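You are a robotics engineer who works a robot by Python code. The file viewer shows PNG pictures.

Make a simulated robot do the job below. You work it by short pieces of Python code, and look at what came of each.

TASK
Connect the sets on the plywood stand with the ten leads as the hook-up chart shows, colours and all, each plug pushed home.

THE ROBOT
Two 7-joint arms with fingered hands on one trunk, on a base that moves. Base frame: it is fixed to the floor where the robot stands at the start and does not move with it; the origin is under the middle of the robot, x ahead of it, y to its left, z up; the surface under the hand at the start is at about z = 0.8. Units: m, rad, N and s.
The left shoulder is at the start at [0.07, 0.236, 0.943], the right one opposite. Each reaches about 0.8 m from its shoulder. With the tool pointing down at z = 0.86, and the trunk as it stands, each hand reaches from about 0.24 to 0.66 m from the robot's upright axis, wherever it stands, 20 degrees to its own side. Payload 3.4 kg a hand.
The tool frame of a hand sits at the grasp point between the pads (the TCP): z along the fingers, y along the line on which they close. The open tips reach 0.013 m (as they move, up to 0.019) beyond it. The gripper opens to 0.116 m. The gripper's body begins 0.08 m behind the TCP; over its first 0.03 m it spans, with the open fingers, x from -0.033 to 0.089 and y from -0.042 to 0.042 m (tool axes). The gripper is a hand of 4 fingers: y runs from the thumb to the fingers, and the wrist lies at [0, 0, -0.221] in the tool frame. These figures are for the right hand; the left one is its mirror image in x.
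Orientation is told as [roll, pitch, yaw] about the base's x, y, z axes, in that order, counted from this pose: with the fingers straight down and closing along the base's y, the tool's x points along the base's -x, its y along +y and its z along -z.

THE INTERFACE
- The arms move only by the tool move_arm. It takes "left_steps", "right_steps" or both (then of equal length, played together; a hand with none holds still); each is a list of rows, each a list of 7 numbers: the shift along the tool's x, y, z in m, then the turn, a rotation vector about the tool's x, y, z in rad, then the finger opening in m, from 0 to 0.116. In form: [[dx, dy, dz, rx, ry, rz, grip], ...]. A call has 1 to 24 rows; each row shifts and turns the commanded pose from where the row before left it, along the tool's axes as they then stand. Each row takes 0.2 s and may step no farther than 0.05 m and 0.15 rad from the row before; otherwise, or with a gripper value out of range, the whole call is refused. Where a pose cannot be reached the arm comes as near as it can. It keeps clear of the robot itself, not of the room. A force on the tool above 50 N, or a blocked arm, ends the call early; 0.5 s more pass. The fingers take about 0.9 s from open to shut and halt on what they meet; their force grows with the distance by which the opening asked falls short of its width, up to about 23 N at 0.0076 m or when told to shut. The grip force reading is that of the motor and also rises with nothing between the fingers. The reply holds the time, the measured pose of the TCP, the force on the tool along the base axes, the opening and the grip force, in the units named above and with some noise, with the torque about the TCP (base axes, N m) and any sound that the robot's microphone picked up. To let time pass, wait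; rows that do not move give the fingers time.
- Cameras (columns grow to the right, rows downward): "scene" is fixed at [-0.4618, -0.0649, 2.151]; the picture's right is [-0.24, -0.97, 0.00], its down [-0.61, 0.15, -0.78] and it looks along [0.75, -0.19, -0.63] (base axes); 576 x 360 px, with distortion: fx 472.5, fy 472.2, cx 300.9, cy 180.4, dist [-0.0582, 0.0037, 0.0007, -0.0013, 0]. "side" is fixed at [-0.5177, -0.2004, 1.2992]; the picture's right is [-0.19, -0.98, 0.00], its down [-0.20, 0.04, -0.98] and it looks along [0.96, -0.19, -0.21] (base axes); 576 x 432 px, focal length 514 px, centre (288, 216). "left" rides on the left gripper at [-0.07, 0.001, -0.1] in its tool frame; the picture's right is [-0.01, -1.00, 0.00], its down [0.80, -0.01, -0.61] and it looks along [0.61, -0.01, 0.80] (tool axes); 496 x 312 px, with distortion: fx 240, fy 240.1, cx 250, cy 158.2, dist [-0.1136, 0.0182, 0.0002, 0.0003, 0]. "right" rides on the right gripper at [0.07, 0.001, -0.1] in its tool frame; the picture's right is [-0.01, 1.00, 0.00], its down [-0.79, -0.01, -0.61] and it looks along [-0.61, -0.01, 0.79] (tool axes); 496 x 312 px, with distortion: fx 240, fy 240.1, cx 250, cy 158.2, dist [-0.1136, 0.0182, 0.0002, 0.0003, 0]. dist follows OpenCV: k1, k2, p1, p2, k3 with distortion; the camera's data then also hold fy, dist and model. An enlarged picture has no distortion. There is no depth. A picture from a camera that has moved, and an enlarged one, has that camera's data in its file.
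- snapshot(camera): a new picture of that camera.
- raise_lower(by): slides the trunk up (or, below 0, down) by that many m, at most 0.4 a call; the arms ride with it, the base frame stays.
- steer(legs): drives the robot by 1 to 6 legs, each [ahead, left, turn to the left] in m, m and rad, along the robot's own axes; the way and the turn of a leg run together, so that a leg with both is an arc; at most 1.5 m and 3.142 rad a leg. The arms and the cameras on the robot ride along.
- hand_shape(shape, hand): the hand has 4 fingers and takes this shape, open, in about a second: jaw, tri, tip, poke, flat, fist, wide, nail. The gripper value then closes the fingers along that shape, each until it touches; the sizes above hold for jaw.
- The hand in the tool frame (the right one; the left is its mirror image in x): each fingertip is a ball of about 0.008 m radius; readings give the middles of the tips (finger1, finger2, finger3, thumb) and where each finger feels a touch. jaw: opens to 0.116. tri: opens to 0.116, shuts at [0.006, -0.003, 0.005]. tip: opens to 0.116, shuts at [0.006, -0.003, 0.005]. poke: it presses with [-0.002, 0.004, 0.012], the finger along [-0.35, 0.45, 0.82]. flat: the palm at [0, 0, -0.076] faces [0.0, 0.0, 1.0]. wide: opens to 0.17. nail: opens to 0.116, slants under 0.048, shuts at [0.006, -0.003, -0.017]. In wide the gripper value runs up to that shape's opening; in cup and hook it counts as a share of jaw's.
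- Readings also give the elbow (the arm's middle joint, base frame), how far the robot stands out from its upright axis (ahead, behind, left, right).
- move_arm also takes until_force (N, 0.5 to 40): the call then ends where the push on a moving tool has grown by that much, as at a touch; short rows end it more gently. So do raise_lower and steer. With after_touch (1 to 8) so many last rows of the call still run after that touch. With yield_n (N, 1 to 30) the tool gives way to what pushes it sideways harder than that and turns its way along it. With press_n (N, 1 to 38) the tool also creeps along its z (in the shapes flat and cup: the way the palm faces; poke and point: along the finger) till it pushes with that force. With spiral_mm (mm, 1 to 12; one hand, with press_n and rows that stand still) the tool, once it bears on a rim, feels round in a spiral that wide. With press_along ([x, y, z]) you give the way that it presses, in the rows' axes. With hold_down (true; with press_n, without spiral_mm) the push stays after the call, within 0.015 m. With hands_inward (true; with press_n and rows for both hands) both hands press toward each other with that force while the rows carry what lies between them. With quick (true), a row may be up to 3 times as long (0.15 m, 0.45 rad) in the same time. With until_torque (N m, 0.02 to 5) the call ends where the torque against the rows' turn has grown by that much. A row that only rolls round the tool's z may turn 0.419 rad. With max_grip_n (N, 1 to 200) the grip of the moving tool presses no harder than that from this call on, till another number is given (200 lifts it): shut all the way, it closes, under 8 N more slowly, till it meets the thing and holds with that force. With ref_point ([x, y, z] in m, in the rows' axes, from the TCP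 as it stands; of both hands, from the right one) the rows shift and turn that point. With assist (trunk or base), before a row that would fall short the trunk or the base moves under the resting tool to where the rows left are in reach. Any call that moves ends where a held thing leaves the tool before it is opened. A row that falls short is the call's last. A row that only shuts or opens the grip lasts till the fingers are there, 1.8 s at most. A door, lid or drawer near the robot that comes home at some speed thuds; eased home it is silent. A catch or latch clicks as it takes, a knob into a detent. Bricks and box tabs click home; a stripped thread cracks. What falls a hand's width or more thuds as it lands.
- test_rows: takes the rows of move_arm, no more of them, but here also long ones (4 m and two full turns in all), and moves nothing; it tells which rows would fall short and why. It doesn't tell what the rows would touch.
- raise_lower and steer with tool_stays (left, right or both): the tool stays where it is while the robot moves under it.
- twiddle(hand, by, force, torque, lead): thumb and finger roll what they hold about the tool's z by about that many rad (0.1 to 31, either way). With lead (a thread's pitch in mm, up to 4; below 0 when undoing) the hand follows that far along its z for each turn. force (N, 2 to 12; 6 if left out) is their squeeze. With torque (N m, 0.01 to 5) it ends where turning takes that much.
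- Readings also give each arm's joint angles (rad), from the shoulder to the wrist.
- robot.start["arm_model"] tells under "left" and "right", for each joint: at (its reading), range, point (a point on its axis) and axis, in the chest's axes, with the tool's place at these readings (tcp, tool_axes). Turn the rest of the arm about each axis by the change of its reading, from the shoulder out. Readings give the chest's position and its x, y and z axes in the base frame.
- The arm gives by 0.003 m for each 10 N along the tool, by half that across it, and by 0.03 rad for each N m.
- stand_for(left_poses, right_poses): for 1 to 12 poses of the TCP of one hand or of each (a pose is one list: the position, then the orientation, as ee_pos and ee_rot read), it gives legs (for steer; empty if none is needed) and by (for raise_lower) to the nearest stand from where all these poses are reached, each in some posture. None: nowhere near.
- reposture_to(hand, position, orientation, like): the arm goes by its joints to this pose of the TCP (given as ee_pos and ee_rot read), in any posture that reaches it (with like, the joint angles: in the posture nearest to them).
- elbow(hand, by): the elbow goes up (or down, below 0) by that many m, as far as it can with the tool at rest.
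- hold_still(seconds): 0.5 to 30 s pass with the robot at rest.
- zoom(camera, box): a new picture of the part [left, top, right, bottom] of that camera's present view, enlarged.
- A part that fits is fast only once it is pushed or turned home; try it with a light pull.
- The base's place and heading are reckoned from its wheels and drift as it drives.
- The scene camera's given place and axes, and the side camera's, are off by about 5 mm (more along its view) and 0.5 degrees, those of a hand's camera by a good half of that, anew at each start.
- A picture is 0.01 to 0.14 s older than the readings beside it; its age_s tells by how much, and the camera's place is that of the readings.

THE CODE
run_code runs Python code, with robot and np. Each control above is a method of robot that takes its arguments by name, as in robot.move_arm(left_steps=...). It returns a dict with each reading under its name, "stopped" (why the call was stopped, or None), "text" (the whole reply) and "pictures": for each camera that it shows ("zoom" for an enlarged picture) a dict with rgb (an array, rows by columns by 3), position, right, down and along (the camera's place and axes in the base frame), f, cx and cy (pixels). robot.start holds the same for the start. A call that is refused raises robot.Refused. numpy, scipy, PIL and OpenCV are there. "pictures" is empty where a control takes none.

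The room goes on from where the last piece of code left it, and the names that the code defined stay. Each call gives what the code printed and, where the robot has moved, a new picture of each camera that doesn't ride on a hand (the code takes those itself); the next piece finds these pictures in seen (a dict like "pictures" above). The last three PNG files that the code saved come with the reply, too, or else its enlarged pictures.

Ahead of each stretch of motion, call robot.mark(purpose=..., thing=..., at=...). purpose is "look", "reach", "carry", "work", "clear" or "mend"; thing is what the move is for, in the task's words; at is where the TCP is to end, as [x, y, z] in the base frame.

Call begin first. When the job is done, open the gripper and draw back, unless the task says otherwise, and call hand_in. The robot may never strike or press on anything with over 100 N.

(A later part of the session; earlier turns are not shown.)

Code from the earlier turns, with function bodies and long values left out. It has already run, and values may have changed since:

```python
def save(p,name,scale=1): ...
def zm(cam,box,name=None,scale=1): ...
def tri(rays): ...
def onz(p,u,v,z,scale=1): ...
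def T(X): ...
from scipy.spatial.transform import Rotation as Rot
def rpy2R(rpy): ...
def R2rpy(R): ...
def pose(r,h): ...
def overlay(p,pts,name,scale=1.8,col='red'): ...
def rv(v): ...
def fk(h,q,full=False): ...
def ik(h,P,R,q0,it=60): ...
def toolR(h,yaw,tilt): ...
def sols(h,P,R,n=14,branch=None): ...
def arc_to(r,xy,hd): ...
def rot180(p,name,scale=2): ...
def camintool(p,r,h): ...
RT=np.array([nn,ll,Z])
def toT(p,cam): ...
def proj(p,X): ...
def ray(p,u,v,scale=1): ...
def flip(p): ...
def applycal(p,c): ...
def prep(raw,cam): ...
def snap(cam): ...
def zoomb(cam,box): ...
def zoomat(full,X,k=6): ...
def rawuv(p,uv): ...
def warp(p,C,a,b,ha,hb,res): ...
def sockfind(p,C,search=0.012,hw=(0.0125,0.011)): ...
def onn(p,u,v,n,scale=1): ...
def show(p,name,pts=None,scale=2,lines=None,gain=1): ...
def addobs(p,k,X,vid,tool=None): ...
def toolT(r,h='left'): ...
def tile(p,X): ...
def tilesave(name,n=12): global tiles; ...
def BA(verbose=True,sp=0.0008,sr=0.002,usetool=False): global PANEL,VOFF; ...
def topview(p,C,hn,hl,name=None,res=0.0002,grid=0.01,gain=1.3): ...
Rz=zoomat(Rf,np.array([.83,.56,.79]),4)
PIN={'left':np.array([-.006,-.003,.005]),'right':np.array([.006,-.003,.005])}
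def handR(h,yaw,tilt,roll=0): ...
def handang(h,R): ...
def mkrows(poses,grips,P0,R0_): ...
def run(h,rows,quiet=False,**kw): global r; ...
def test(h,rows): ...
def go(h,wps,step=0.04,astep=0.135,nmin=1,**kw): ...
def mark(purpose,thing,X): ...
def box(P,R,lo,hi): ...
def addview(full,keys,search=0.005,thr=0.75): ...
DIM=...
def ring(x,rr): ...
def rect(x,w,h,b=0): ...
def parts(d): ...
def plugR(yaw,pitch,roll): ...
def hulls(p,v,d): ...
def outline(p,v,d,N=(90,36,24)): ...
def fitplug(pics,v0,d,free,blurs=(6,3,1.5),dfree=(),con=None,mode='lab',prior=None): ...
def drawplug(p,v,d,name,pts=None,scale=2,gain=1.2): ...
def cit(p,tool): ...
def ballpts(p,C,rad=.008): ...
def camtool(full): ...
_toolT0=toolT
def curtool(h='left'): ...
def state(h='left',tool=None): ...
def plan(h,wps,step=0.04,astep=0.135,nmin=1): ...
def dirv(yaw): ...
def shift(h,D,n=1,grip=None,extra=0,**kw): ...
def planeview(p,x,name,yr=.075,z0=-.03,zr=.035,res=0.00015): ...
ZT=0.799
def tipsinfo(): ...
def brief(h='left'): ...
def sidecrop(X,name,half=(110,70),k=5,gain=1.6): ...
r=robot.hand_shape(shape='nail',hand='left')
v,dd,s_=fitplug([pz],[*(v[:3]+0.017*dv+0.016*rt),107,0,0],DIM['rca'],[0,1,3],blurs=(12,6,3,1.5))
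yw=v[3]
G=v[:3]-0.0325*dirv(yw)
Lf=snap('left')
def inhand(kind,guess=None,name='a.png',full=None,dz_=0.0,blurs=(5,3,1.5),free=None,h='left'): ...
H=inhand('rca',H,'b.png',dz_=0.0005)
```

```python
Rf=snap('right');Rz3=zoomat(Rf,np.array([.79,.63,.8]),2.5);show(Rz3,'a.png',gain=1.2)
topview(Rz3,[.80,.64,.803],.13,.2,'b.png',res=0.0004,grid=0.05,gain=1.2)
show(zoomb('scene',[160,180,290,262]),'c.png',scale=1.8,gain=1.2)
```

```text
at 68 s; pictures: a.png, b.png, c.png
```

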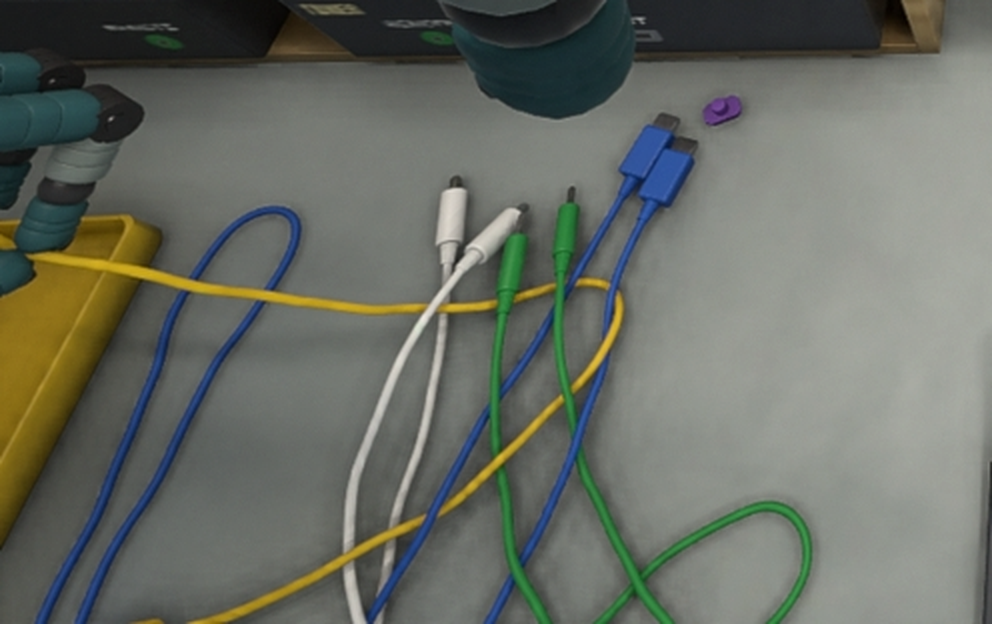

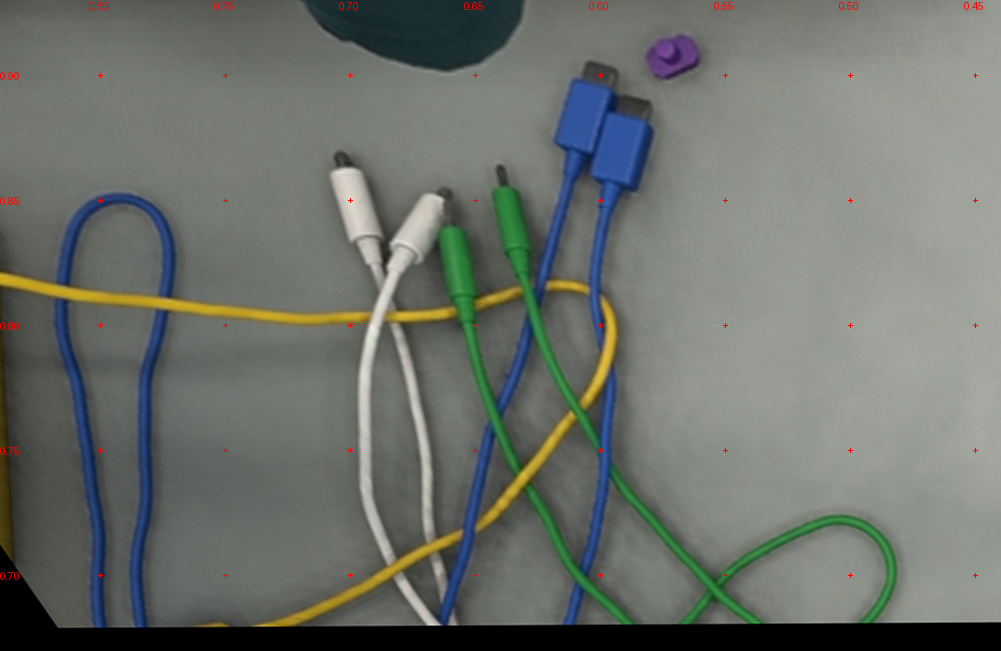

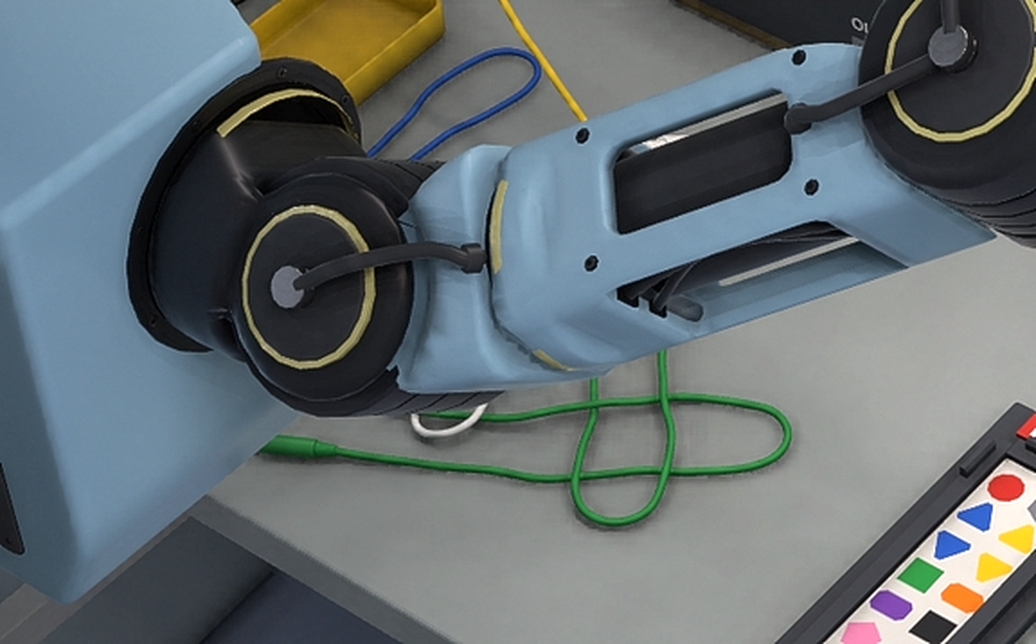

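```python
PURP0=Rz;PURP1=Rz3
PIN['right']=np.array([-.019,0,.005])
wp=[[0.70,0.50,1.06,0,0,0,0.10],[0.66,0.595,0.89,0,0,0,0.08]]
rows,V=plan('right',wp);print(len(rows),test('right',rows))
```

```text
12 every row is in reach
right fingertips at the last pose, as now bent (base frame): [[0.906, -0.041, 0.89], [0.931, -0.07, 0.89], [0.831, -0.156, 0.89], [0.806, -0.127, 0.89]]
at 68 s; pictures: scene, side
```

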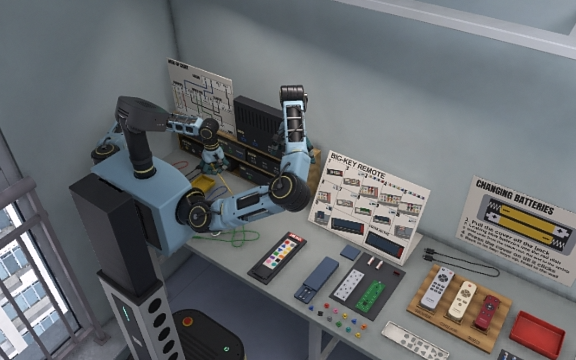

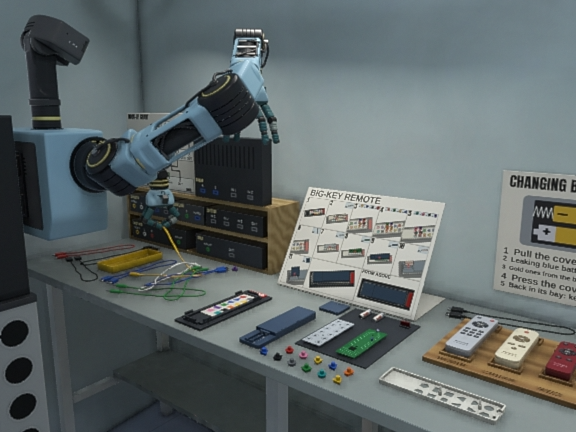

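```python
mark('reach','the other leads of the pile, to hold them down',wp[-1])
go('right',wp,step=0.045)
Rf=snap('right');show(Rf,'a.png',gain=1.2)
P,R=_toolT0(r,'right');tips=[P+R@np.array(t) for t in r['right_fingertips']]
pz3=zoomat(Rf,P+R@np.array([0,0,.005]),1.6);show(pz3,'b.png',lines=[ballpts(pz3,c) for c in tips],gain=1.4)
topview(pz3,[.68,.62,.804],.12,.17,'c.png',res=0.00035,grid=0.02,gain=1.3)
```

```text
t70.9 [0.6585 0.5949 0.8885] [-0.   0.3 -0.1] F [ 0.  -1.3  0.3] mean  gap 0.0806 gf 0.0 elb [0.67 0.33 1.27] stop:  []
at 71 s; pictures: scene, side, a.png, b.png, c.png
```

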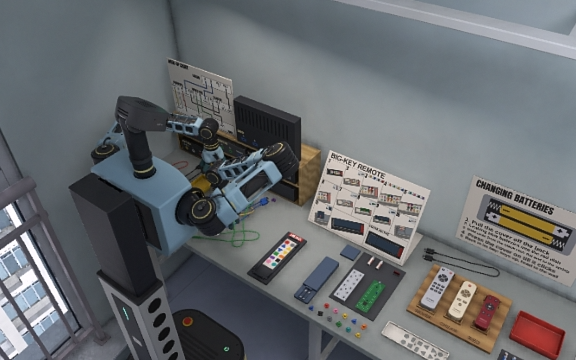

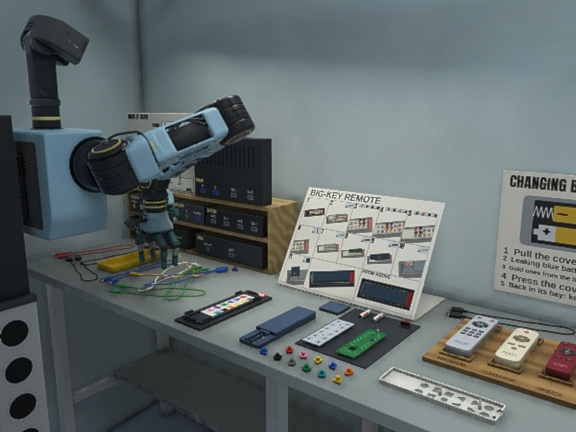

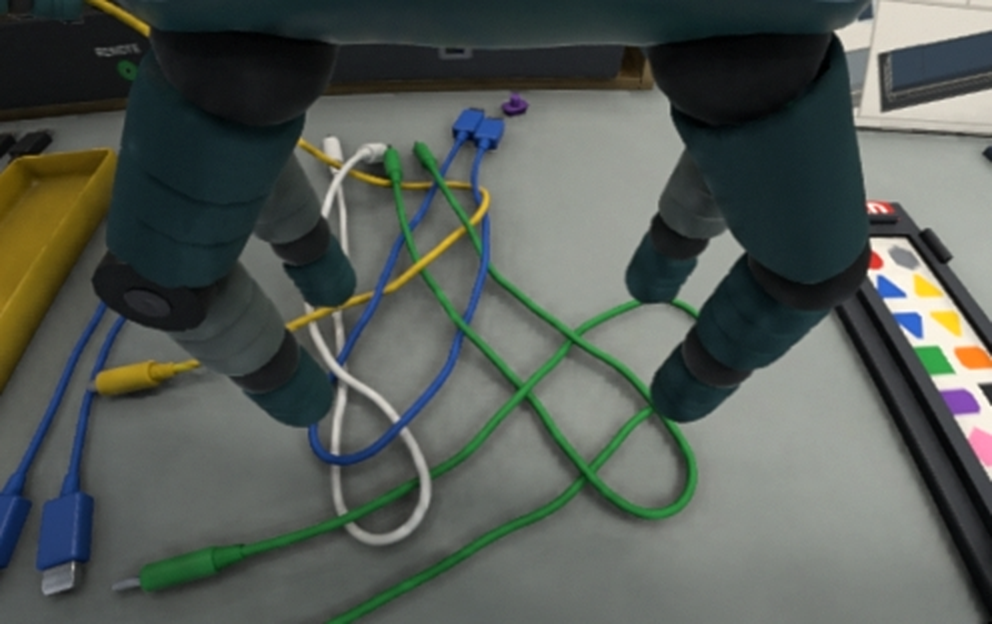

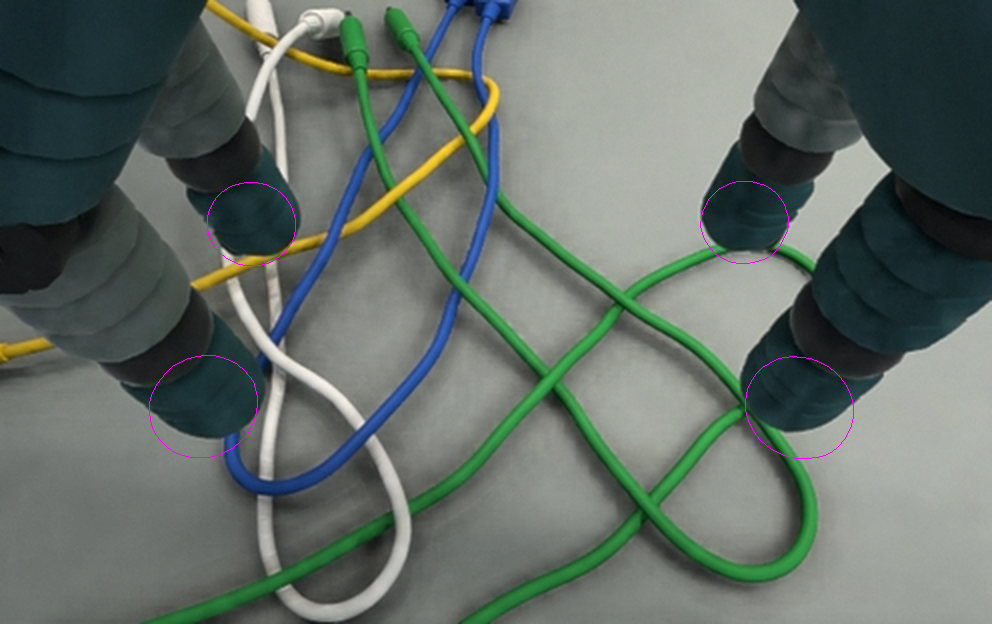

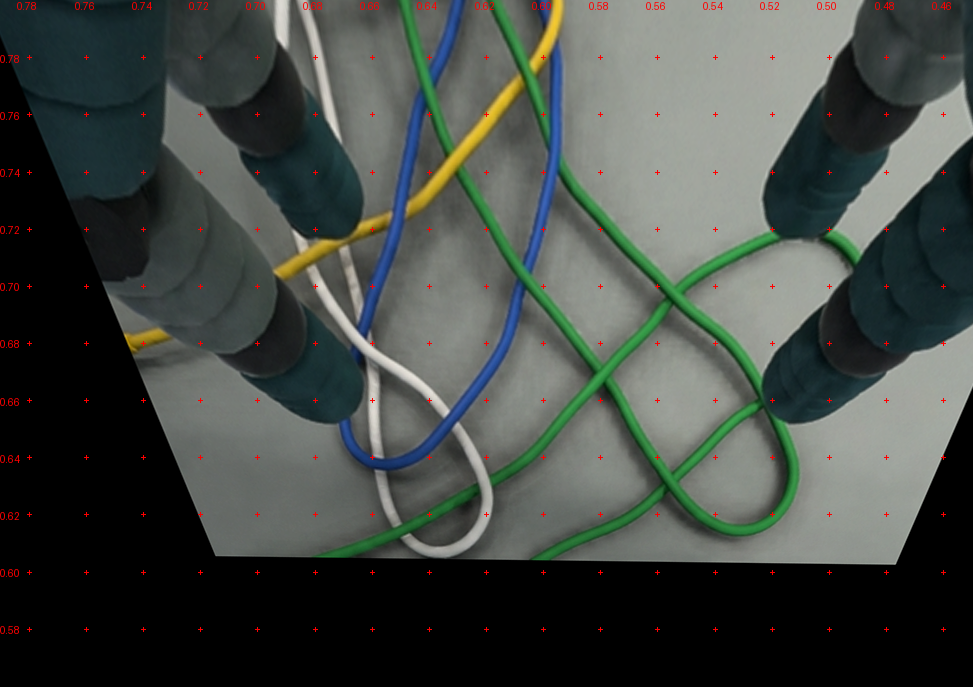

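```python
mark('work','hold the other leads of the pile down',[0.663,0.589,0.81])
go('right',[[0.662,0.589,0.84,0,0,0,0.096],[0.662,0.589,0.818,0,0,0,0.096]],step=0.025)
shift('right',[0,0,-0.014],n=5,until_force=4)
Rf=snap('right');show(Rf,'a.png',gain=1.2)
mark('carry','yellow lead plug',[0.835,0.90,1.03])
go('left',[[0.825,0.85,0.98,52,0,0,0],[0.835,0.90,1.03,40,0,0,0]],step=0.018);tipsinfo()
show(zoomb('side',[90,200,270,330]),'b.png',scale=1.9,gain=1.3)
Rf=snap('right');show(Rf,'c.png',gain=1.2)
```

```text
t72.6 [0.6629 0.5914 0.8181] [-0.  -0.2 -0.1] F [ 0.3 -0.6 -1.3] mean  gap 0.0978 gf 0.0 elb [0.68 0.35 1.23] stop:  []
t74.4 [0.6637 0.5898 0.8116] [ 0.1 -0.1 -0.1] F [-0.2  0.5  1.3] mean  gap 0.0976 gf 0.1 elb [0.68 0.35 1.22] stop: stopped in row 5 (right hand): the force on the tool changed by as much as was asked; the  []
t77.8 [0.8349 0.8973 1.029 ] [40.1 -0.2 -0.1] F [ 0.3 -1.  -1.7] mean  gap 0.0 gf 11.5 elb [0.59 1.09 1.2 ] stop:  []
   tips [[-0.0188, 0.0076, -0.018], [0.019, 0.0079, -0.0175], [0.0196, -0.0097, -0.0168], [-0.0195, -0.0075, -0.0181]] touch [None, [0.0194, 0.0037, -0.0172], [0.0192, -0.0035, -0.0162], None]
at 78 s; pictures: scene, side, a.png, b.png, c.png
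```

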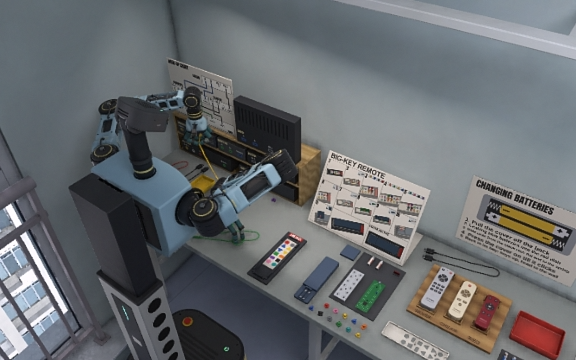

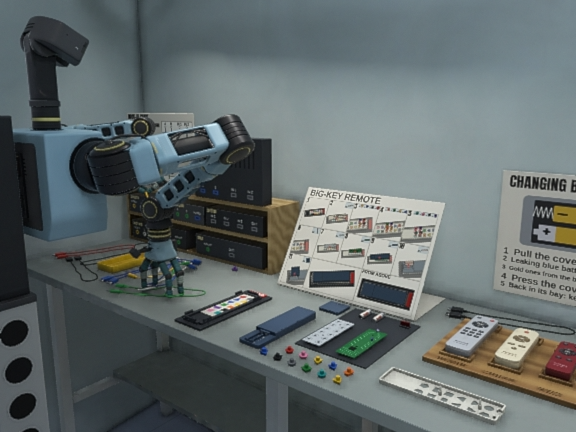

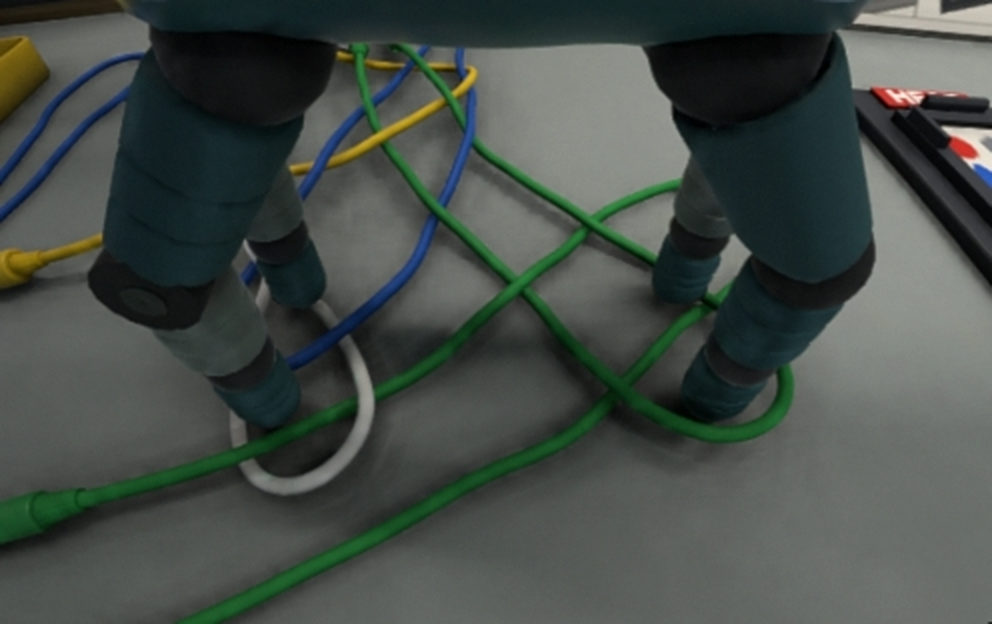

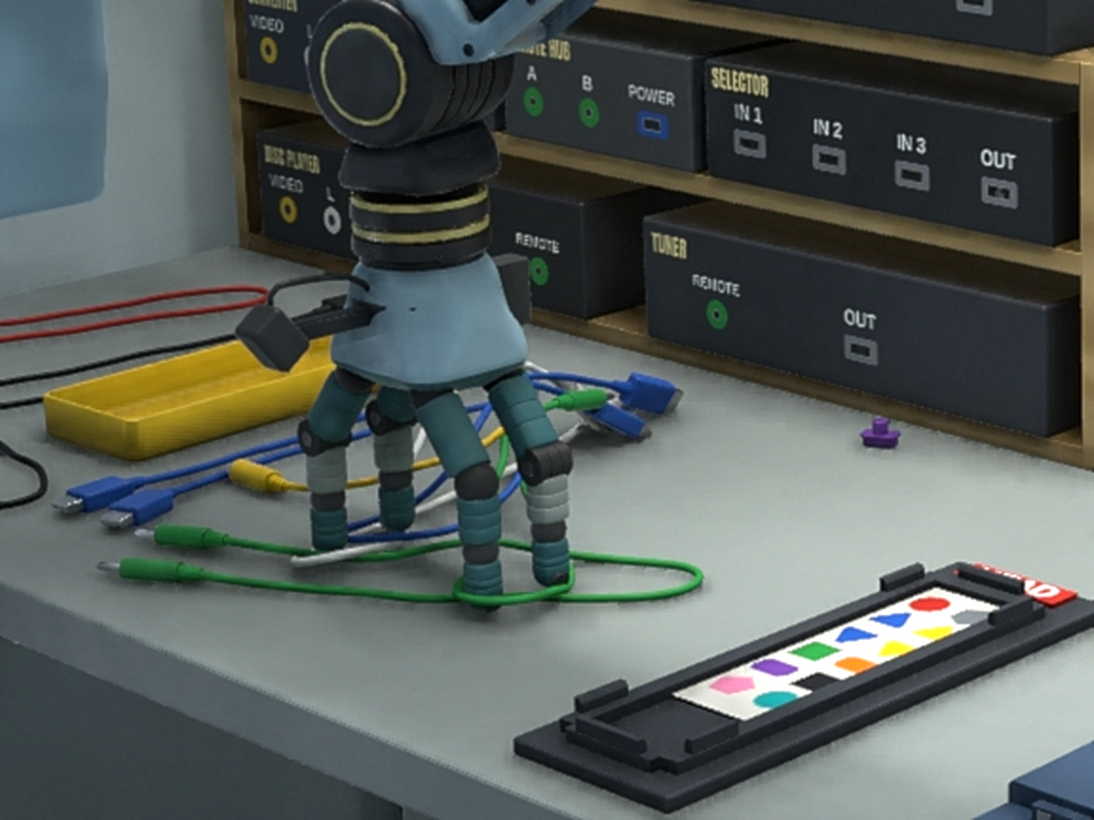

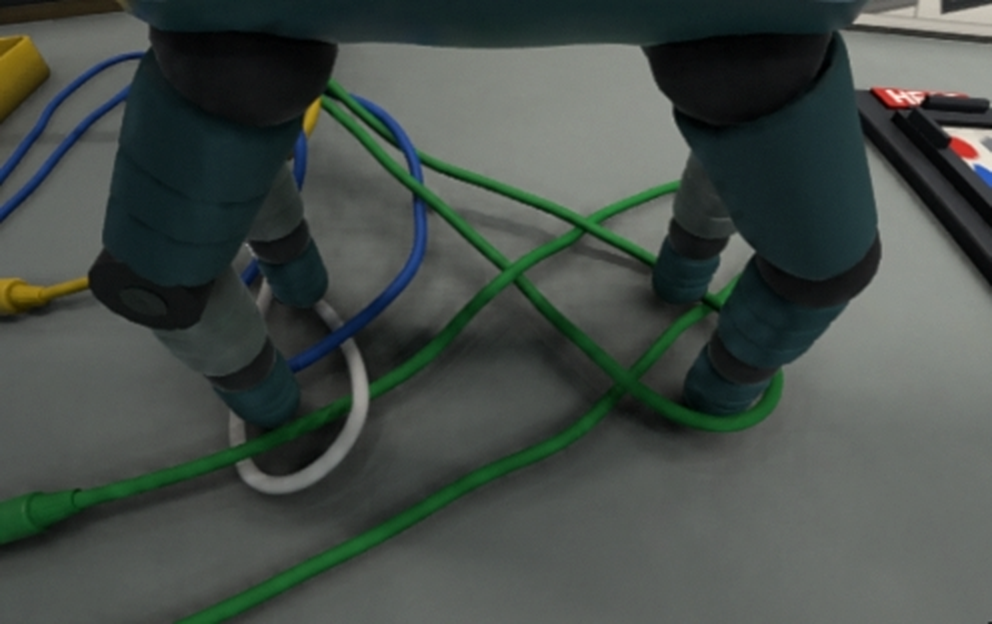

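```python
show(zoomb('scene',[180,140,276,215]),'a.png',scale=1.9,gain=1.4)
show(zoomb('side',[140,235,215,291]),'b.png',scale=1.9,gain=1.4)
show(snap('left'),'c.png')
r=robot.hold_still(seconds=0.5);print(RT@np.array(r['left_mean force']) if 'left_mean force' in r else r['text'])
```

```text
[-0.3655 -0.7799 -0.98  ]
at 78 s; pictures: scene, side, a.png, b.png, c.png
```

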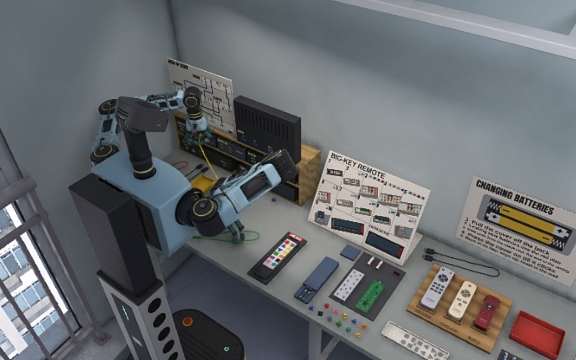

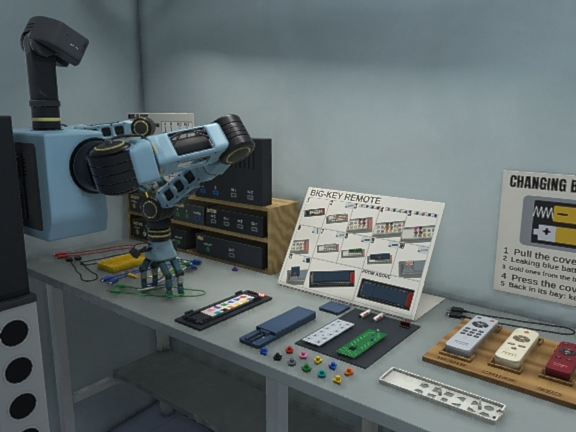

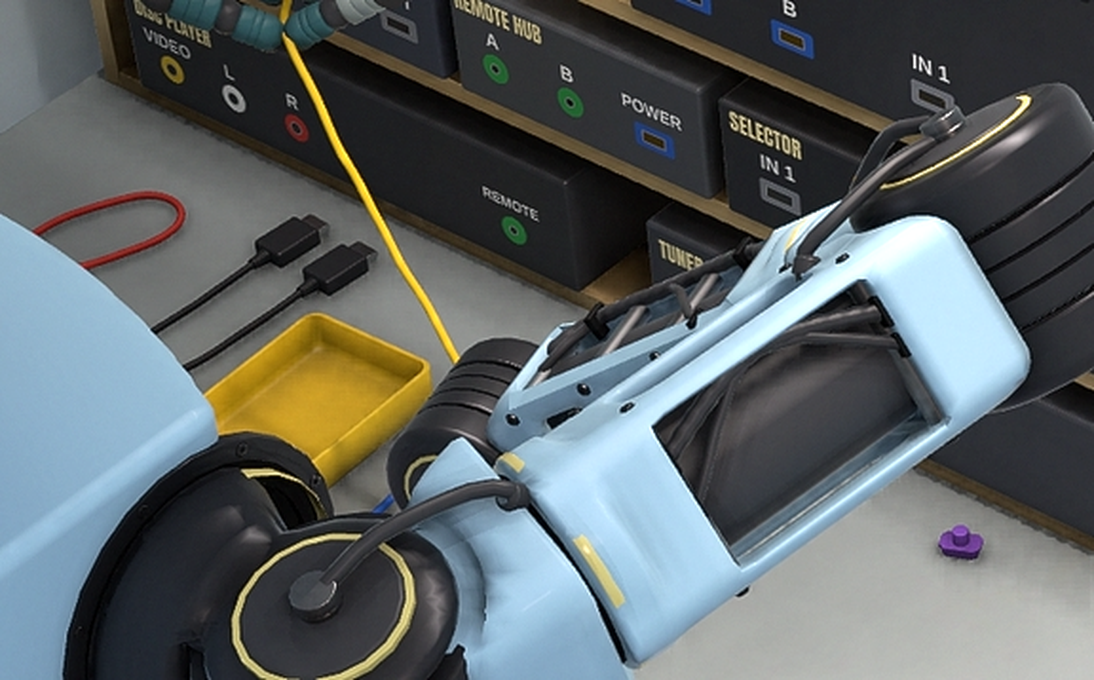

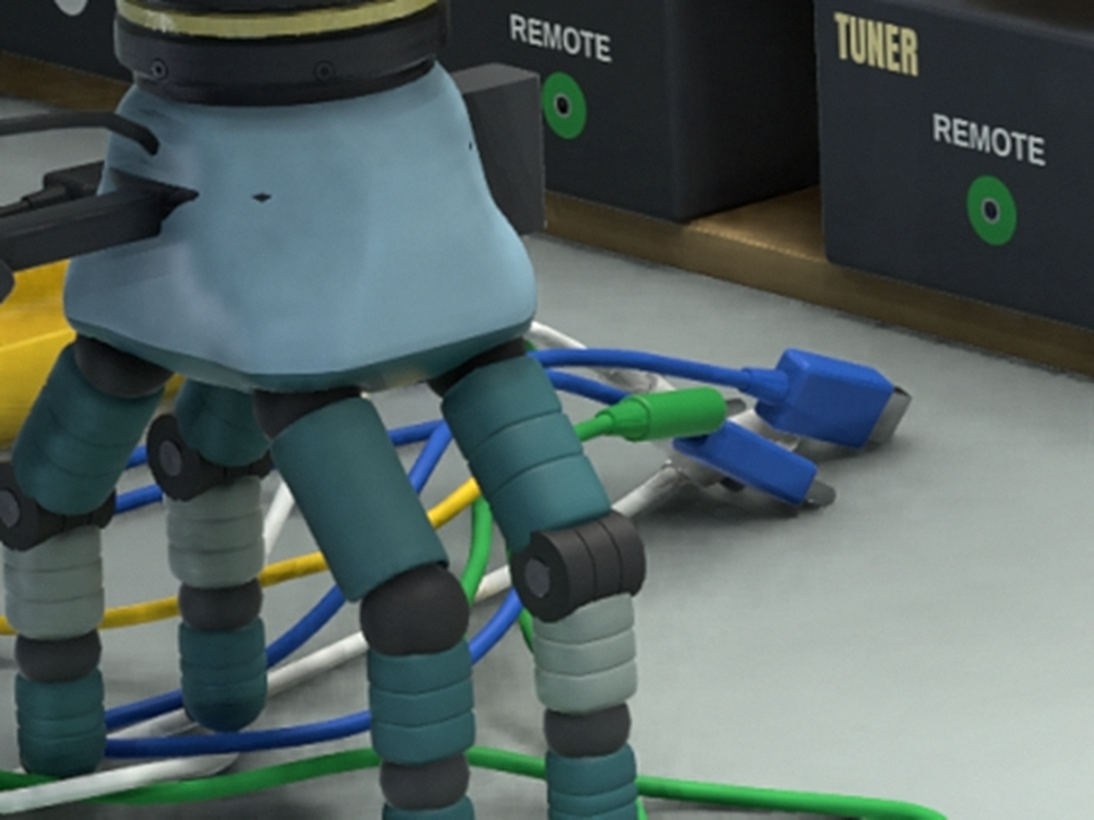

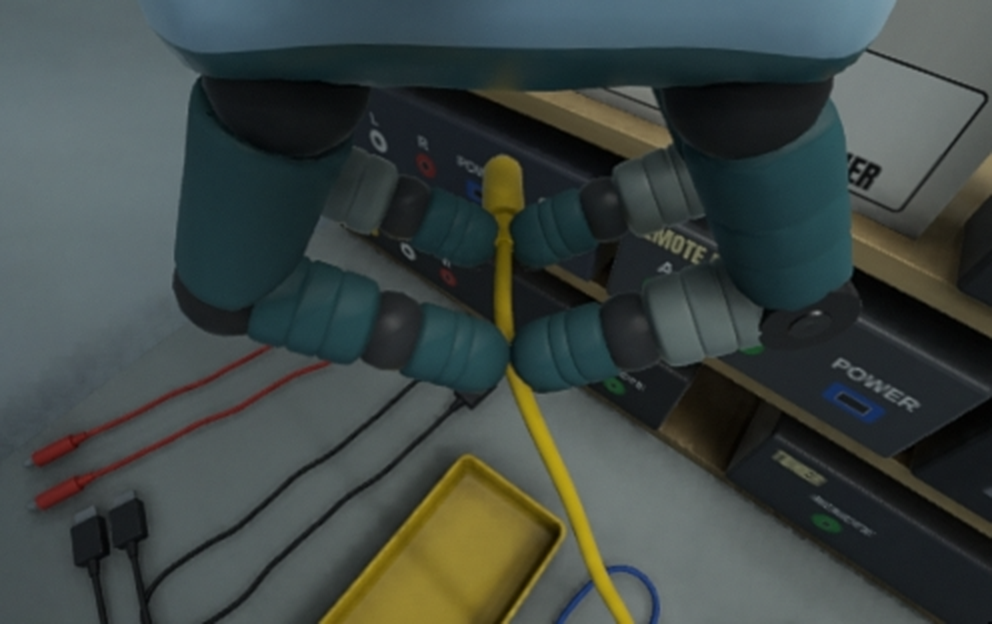

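```python
mark('carry','yellow lead plug',[0.85,0.98,1.10])
go('left',[[0.85,0.98,1.10,35,0,0,0]],step=0.008,until_force=3.0);tipsinfo()
show(zoomb('side',[120,205,230,290]),'b.png',scale=1.9,gain=1.4)
show(zoomb('scene',[170,120,276,215]),'a.png',scale=1.9,gain=1.4)
show(snap('right'),'c.png')
```

```text
t83.6 [0.8497 0.9782 1.1004] [35.1  0.1  0.2] F [ 0.4 -1.  -1.6] mean  gap 0.0 gf 12.0 elb [0.57 1.11 1.22] stop:  []
   tips [[-0.0188, 0.0076, -0.018], [0.019, 0.0079, -0.0175], [0.0196, -0.0097, -0.0168], [-0.0195, -0.0075, -0.0181]] touch [None, [0.019, 0.0035, -0.0169], [0.0189, -0.0045, -0.0174], None]
at 84 s; pictures: scene, side, b.png, a.png, c.png
```

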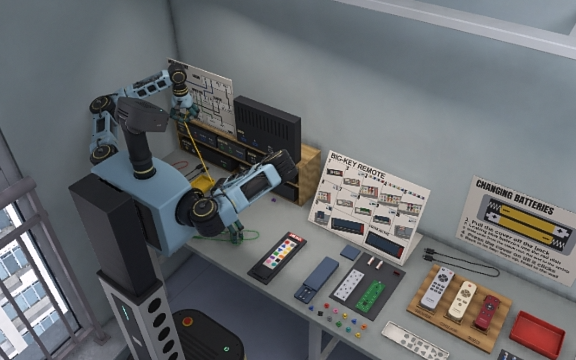

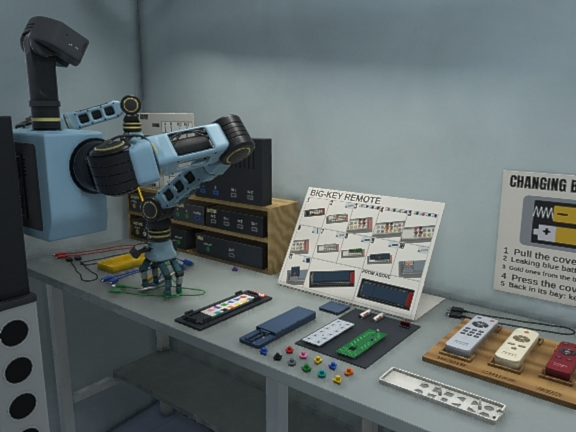

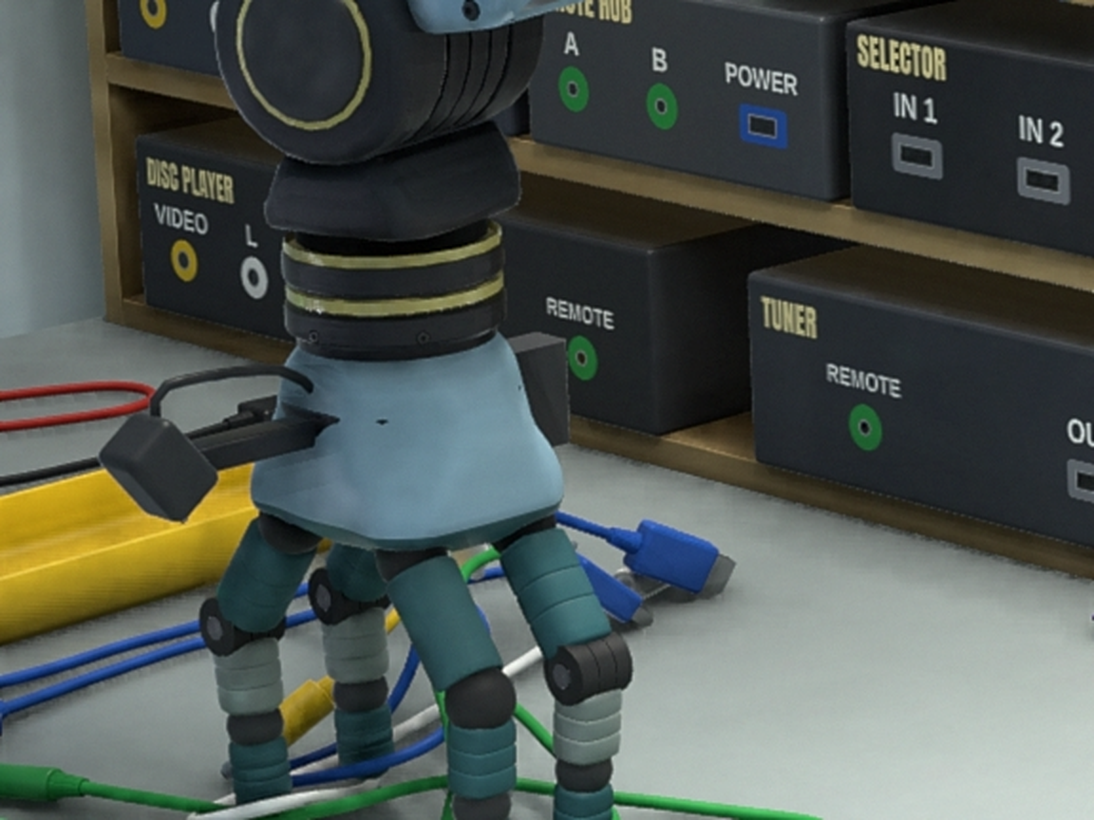

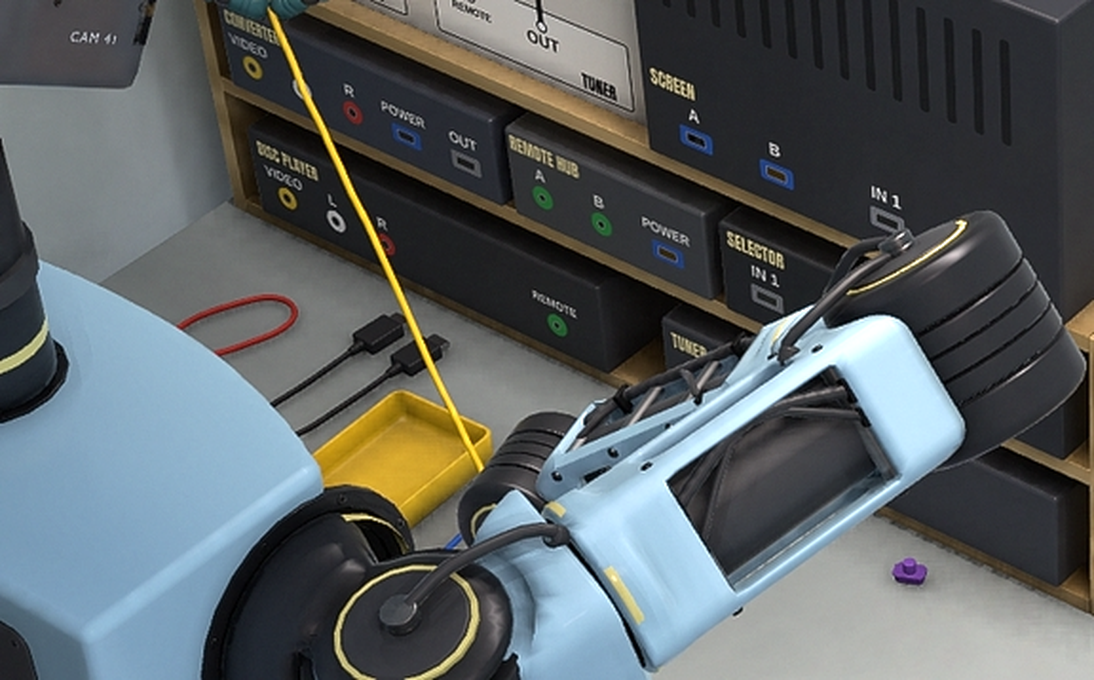

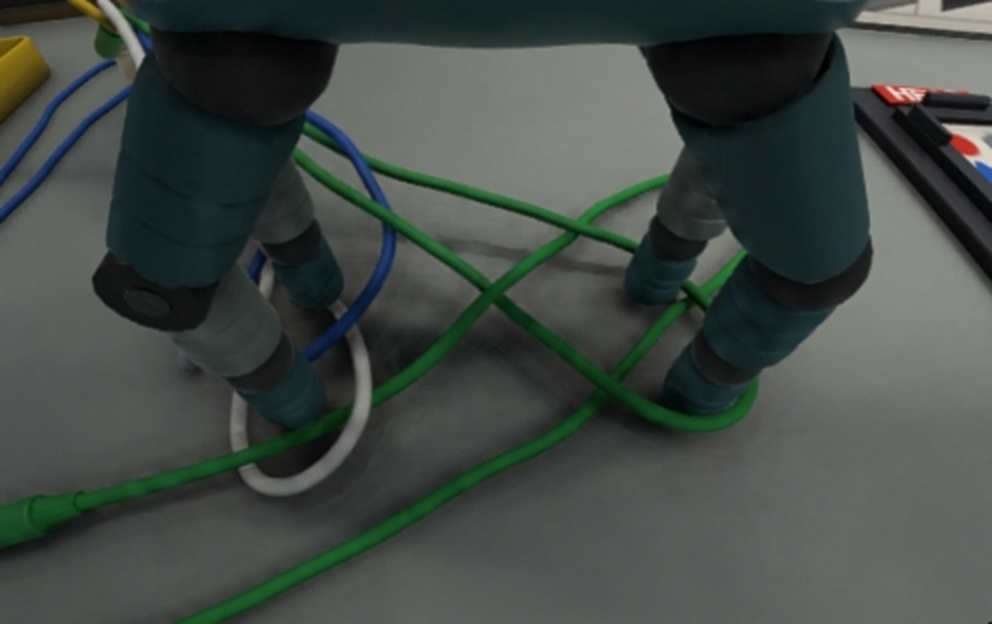

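```python
wp=[[0.855,1.04,1.185,35,15,0,0]]
rows,V=plan('left',wp,step=0.008);print(len(rows),test('left',rows)[:200])
mark('carry','yellow lead plug',wp[0])
go('left',wp,step=0.008,until_force=3.5);tipsinfo()
show(zoomb('side',[120,205,230,290]),'b.png',scale=1.9,gain=1.4)
show(zoomb('scene',[170,110,276,215]),'a.png',scale=1.9,gain=1.4)
show(snap('right'),'c.png')
```

```text
14 every row is in reach
left fingertips at the last pose, as now bent (base frame): [[1.309, 0.032, 1.178], [1.345, 0.023, 1.187], [1.35, 0.039, 1.187], [1.313, 0.047, 1.178]]
t88.5 [0.8559 1.0406 1.1856] [34.9 15.   0.1] F [-0.3 -2.1 -2.5] mean  gap 0.0 gf 12.1 elb [0.55 1.12 1.24] stop:  []
   tips [[-0.019, 0.0083, -0.0183], [0.019, 0.0079, -0.0175], [0.0196, -0.0097, -0.0168], [-0.0192, -0.0068, -0.0164]] touch [None, [0.0194, 0.0032, -0.017], [0.0191, -0.0038, -0.0168], None]
at 90 s; pictures: scene, side, b.png, a.png, c.png
```

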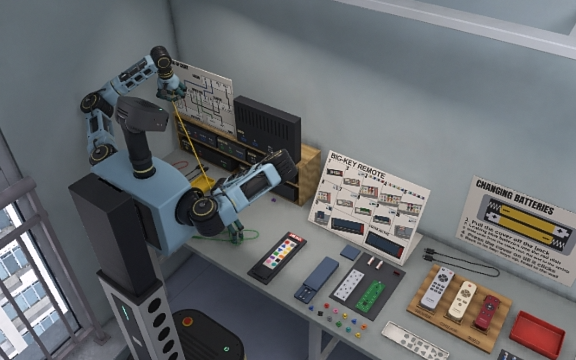

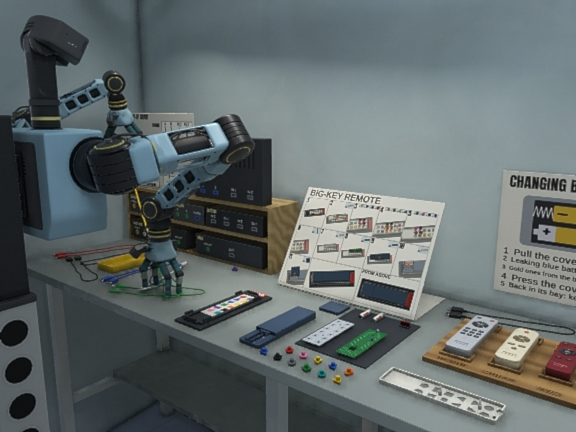

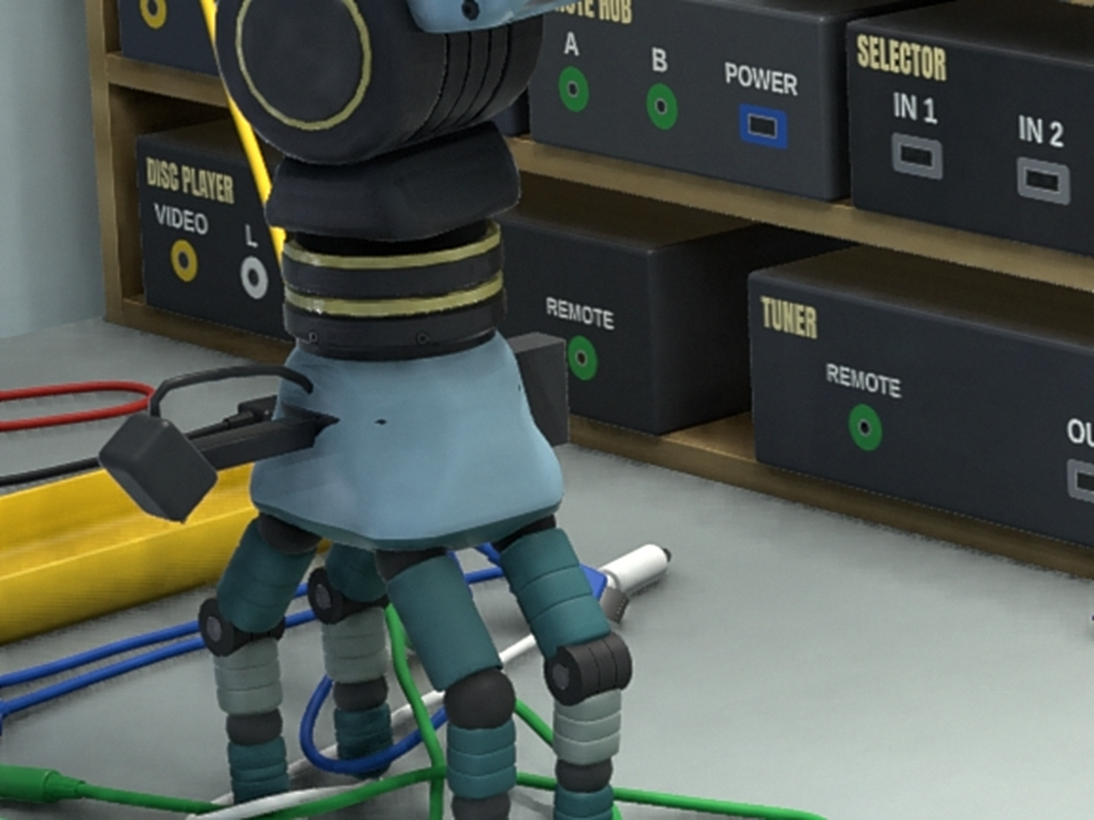

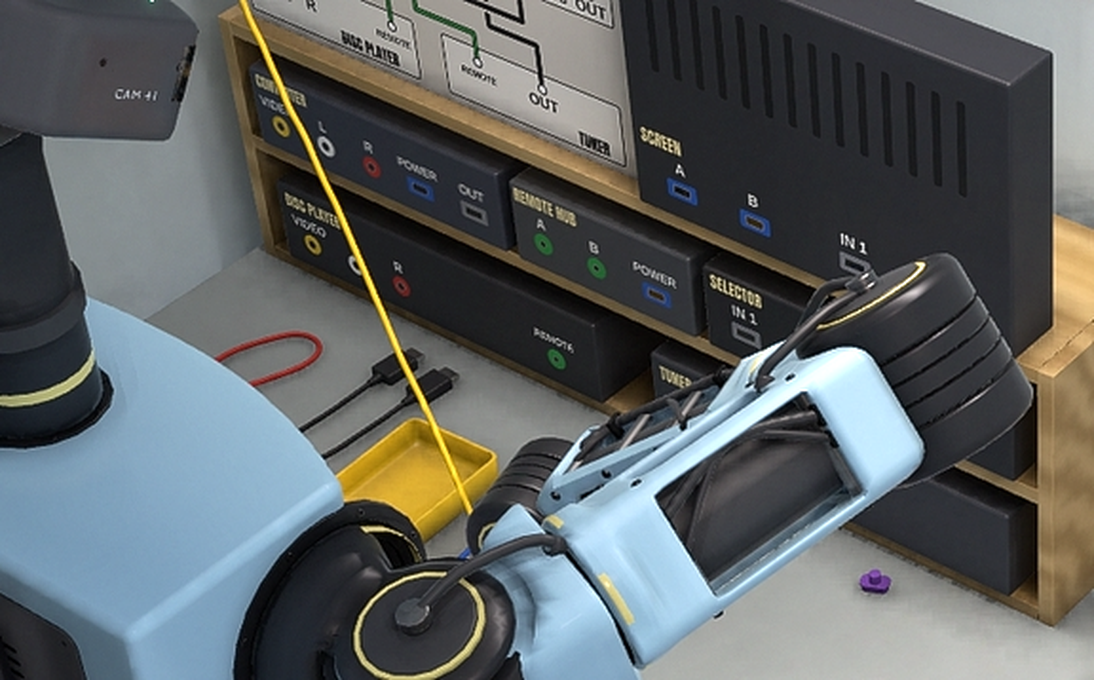

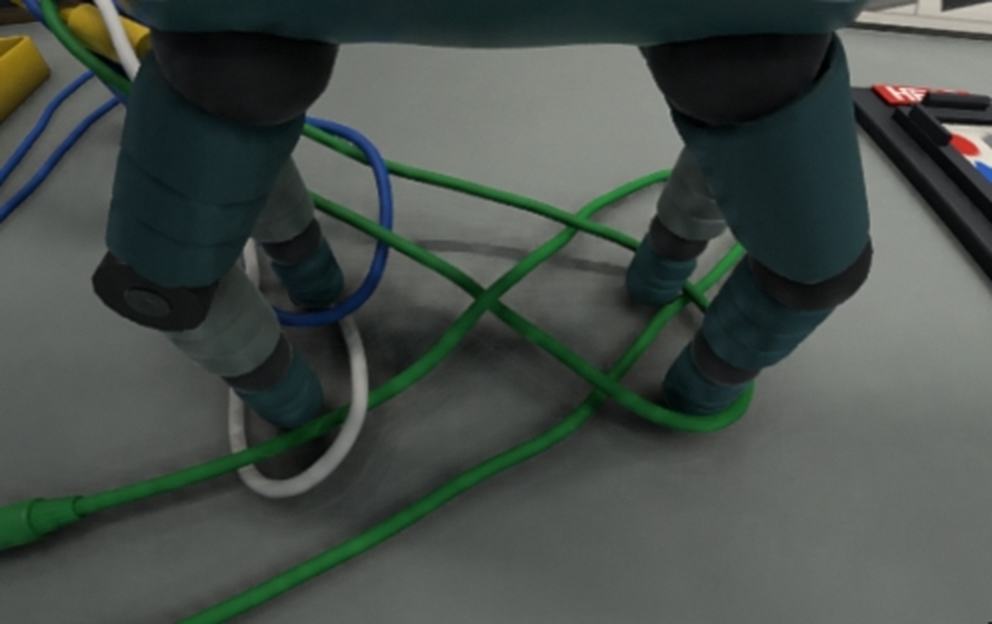

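```python
show(zoomb('right',[396,250,496,312]),'a.png',gain=1.8)
Lf=snap('left');show(Lf,'b.png')
```

```text
at 90 s; pictures: a.png, b.png
```

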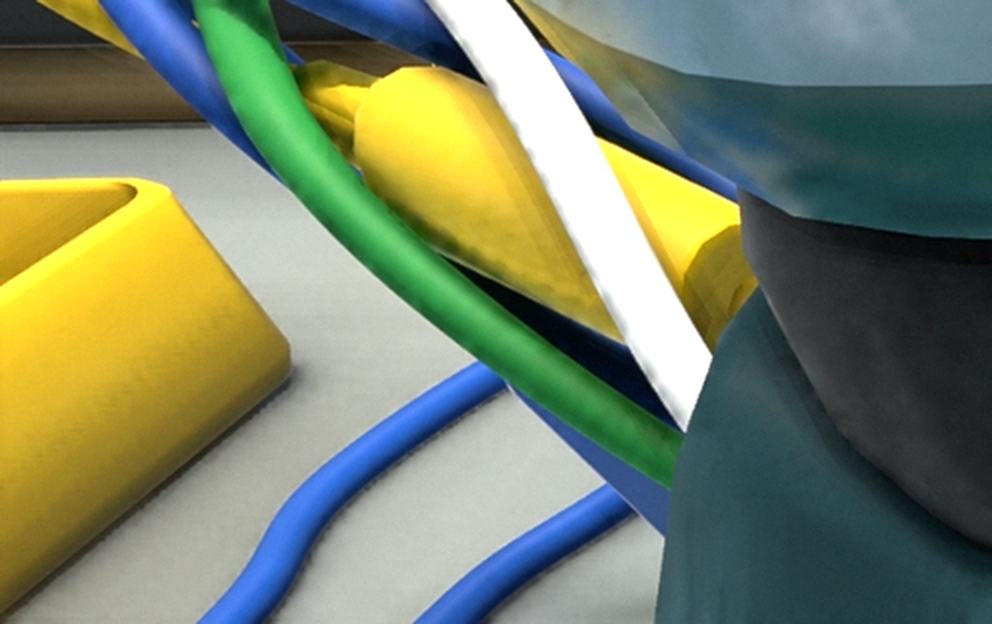

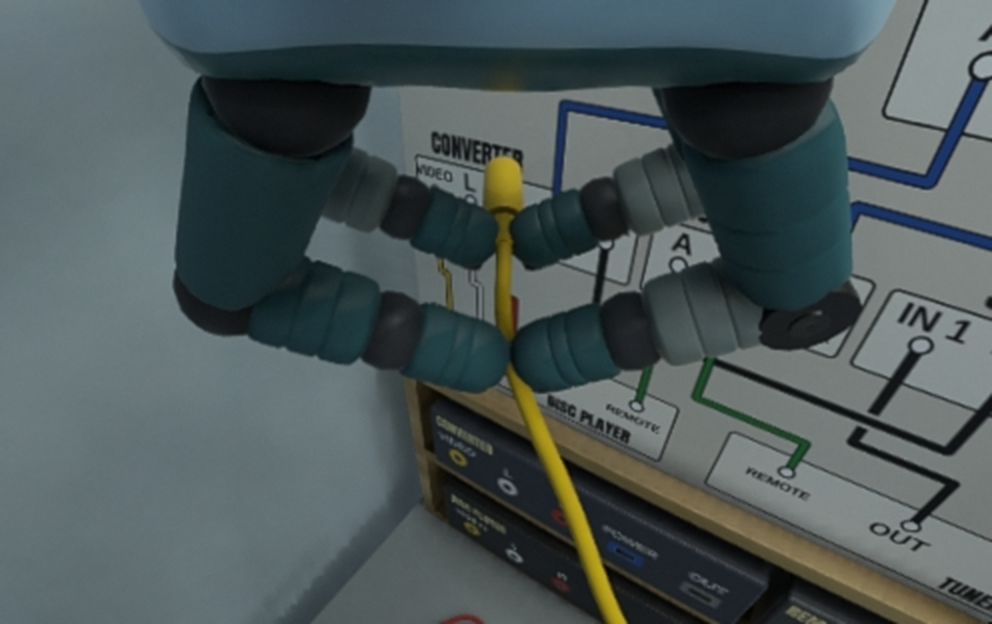

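```python
wp=[[0.857,1.055,1.23,35,20,0,0]]
mark('carry','yellow lead plug',wp[0])
go('left',wp,step=0.005,until_force=3.0);tipsinfo()
show(zoomb('side',[100,205,230,300]),'b.png',scale=1.9,gain=1.4)
show(snap('right'),'c.png')
```

```text
t92.3 [0.8568 1.0561 1.2297] [34.9 19.8 -0.2] F [ 0.2 -0.8  0.1] mean  gap 0.0 gf 11.9 elb [0.55 1.11 1.25] stop:  []
   tips [[-0.019, 0.0079, -0.0175], [0.019, 0.0079, -0.0175], [0.0196, -0.0097, -0.0168], [-0.0192, -0.0068, -0.0164]] touch [None, [0.0191, 0.0023, -0.0168], [0.0195, -0.0038, -0.0167], None]
at 95 s; pictures: scene, side, b.png, c.png
```

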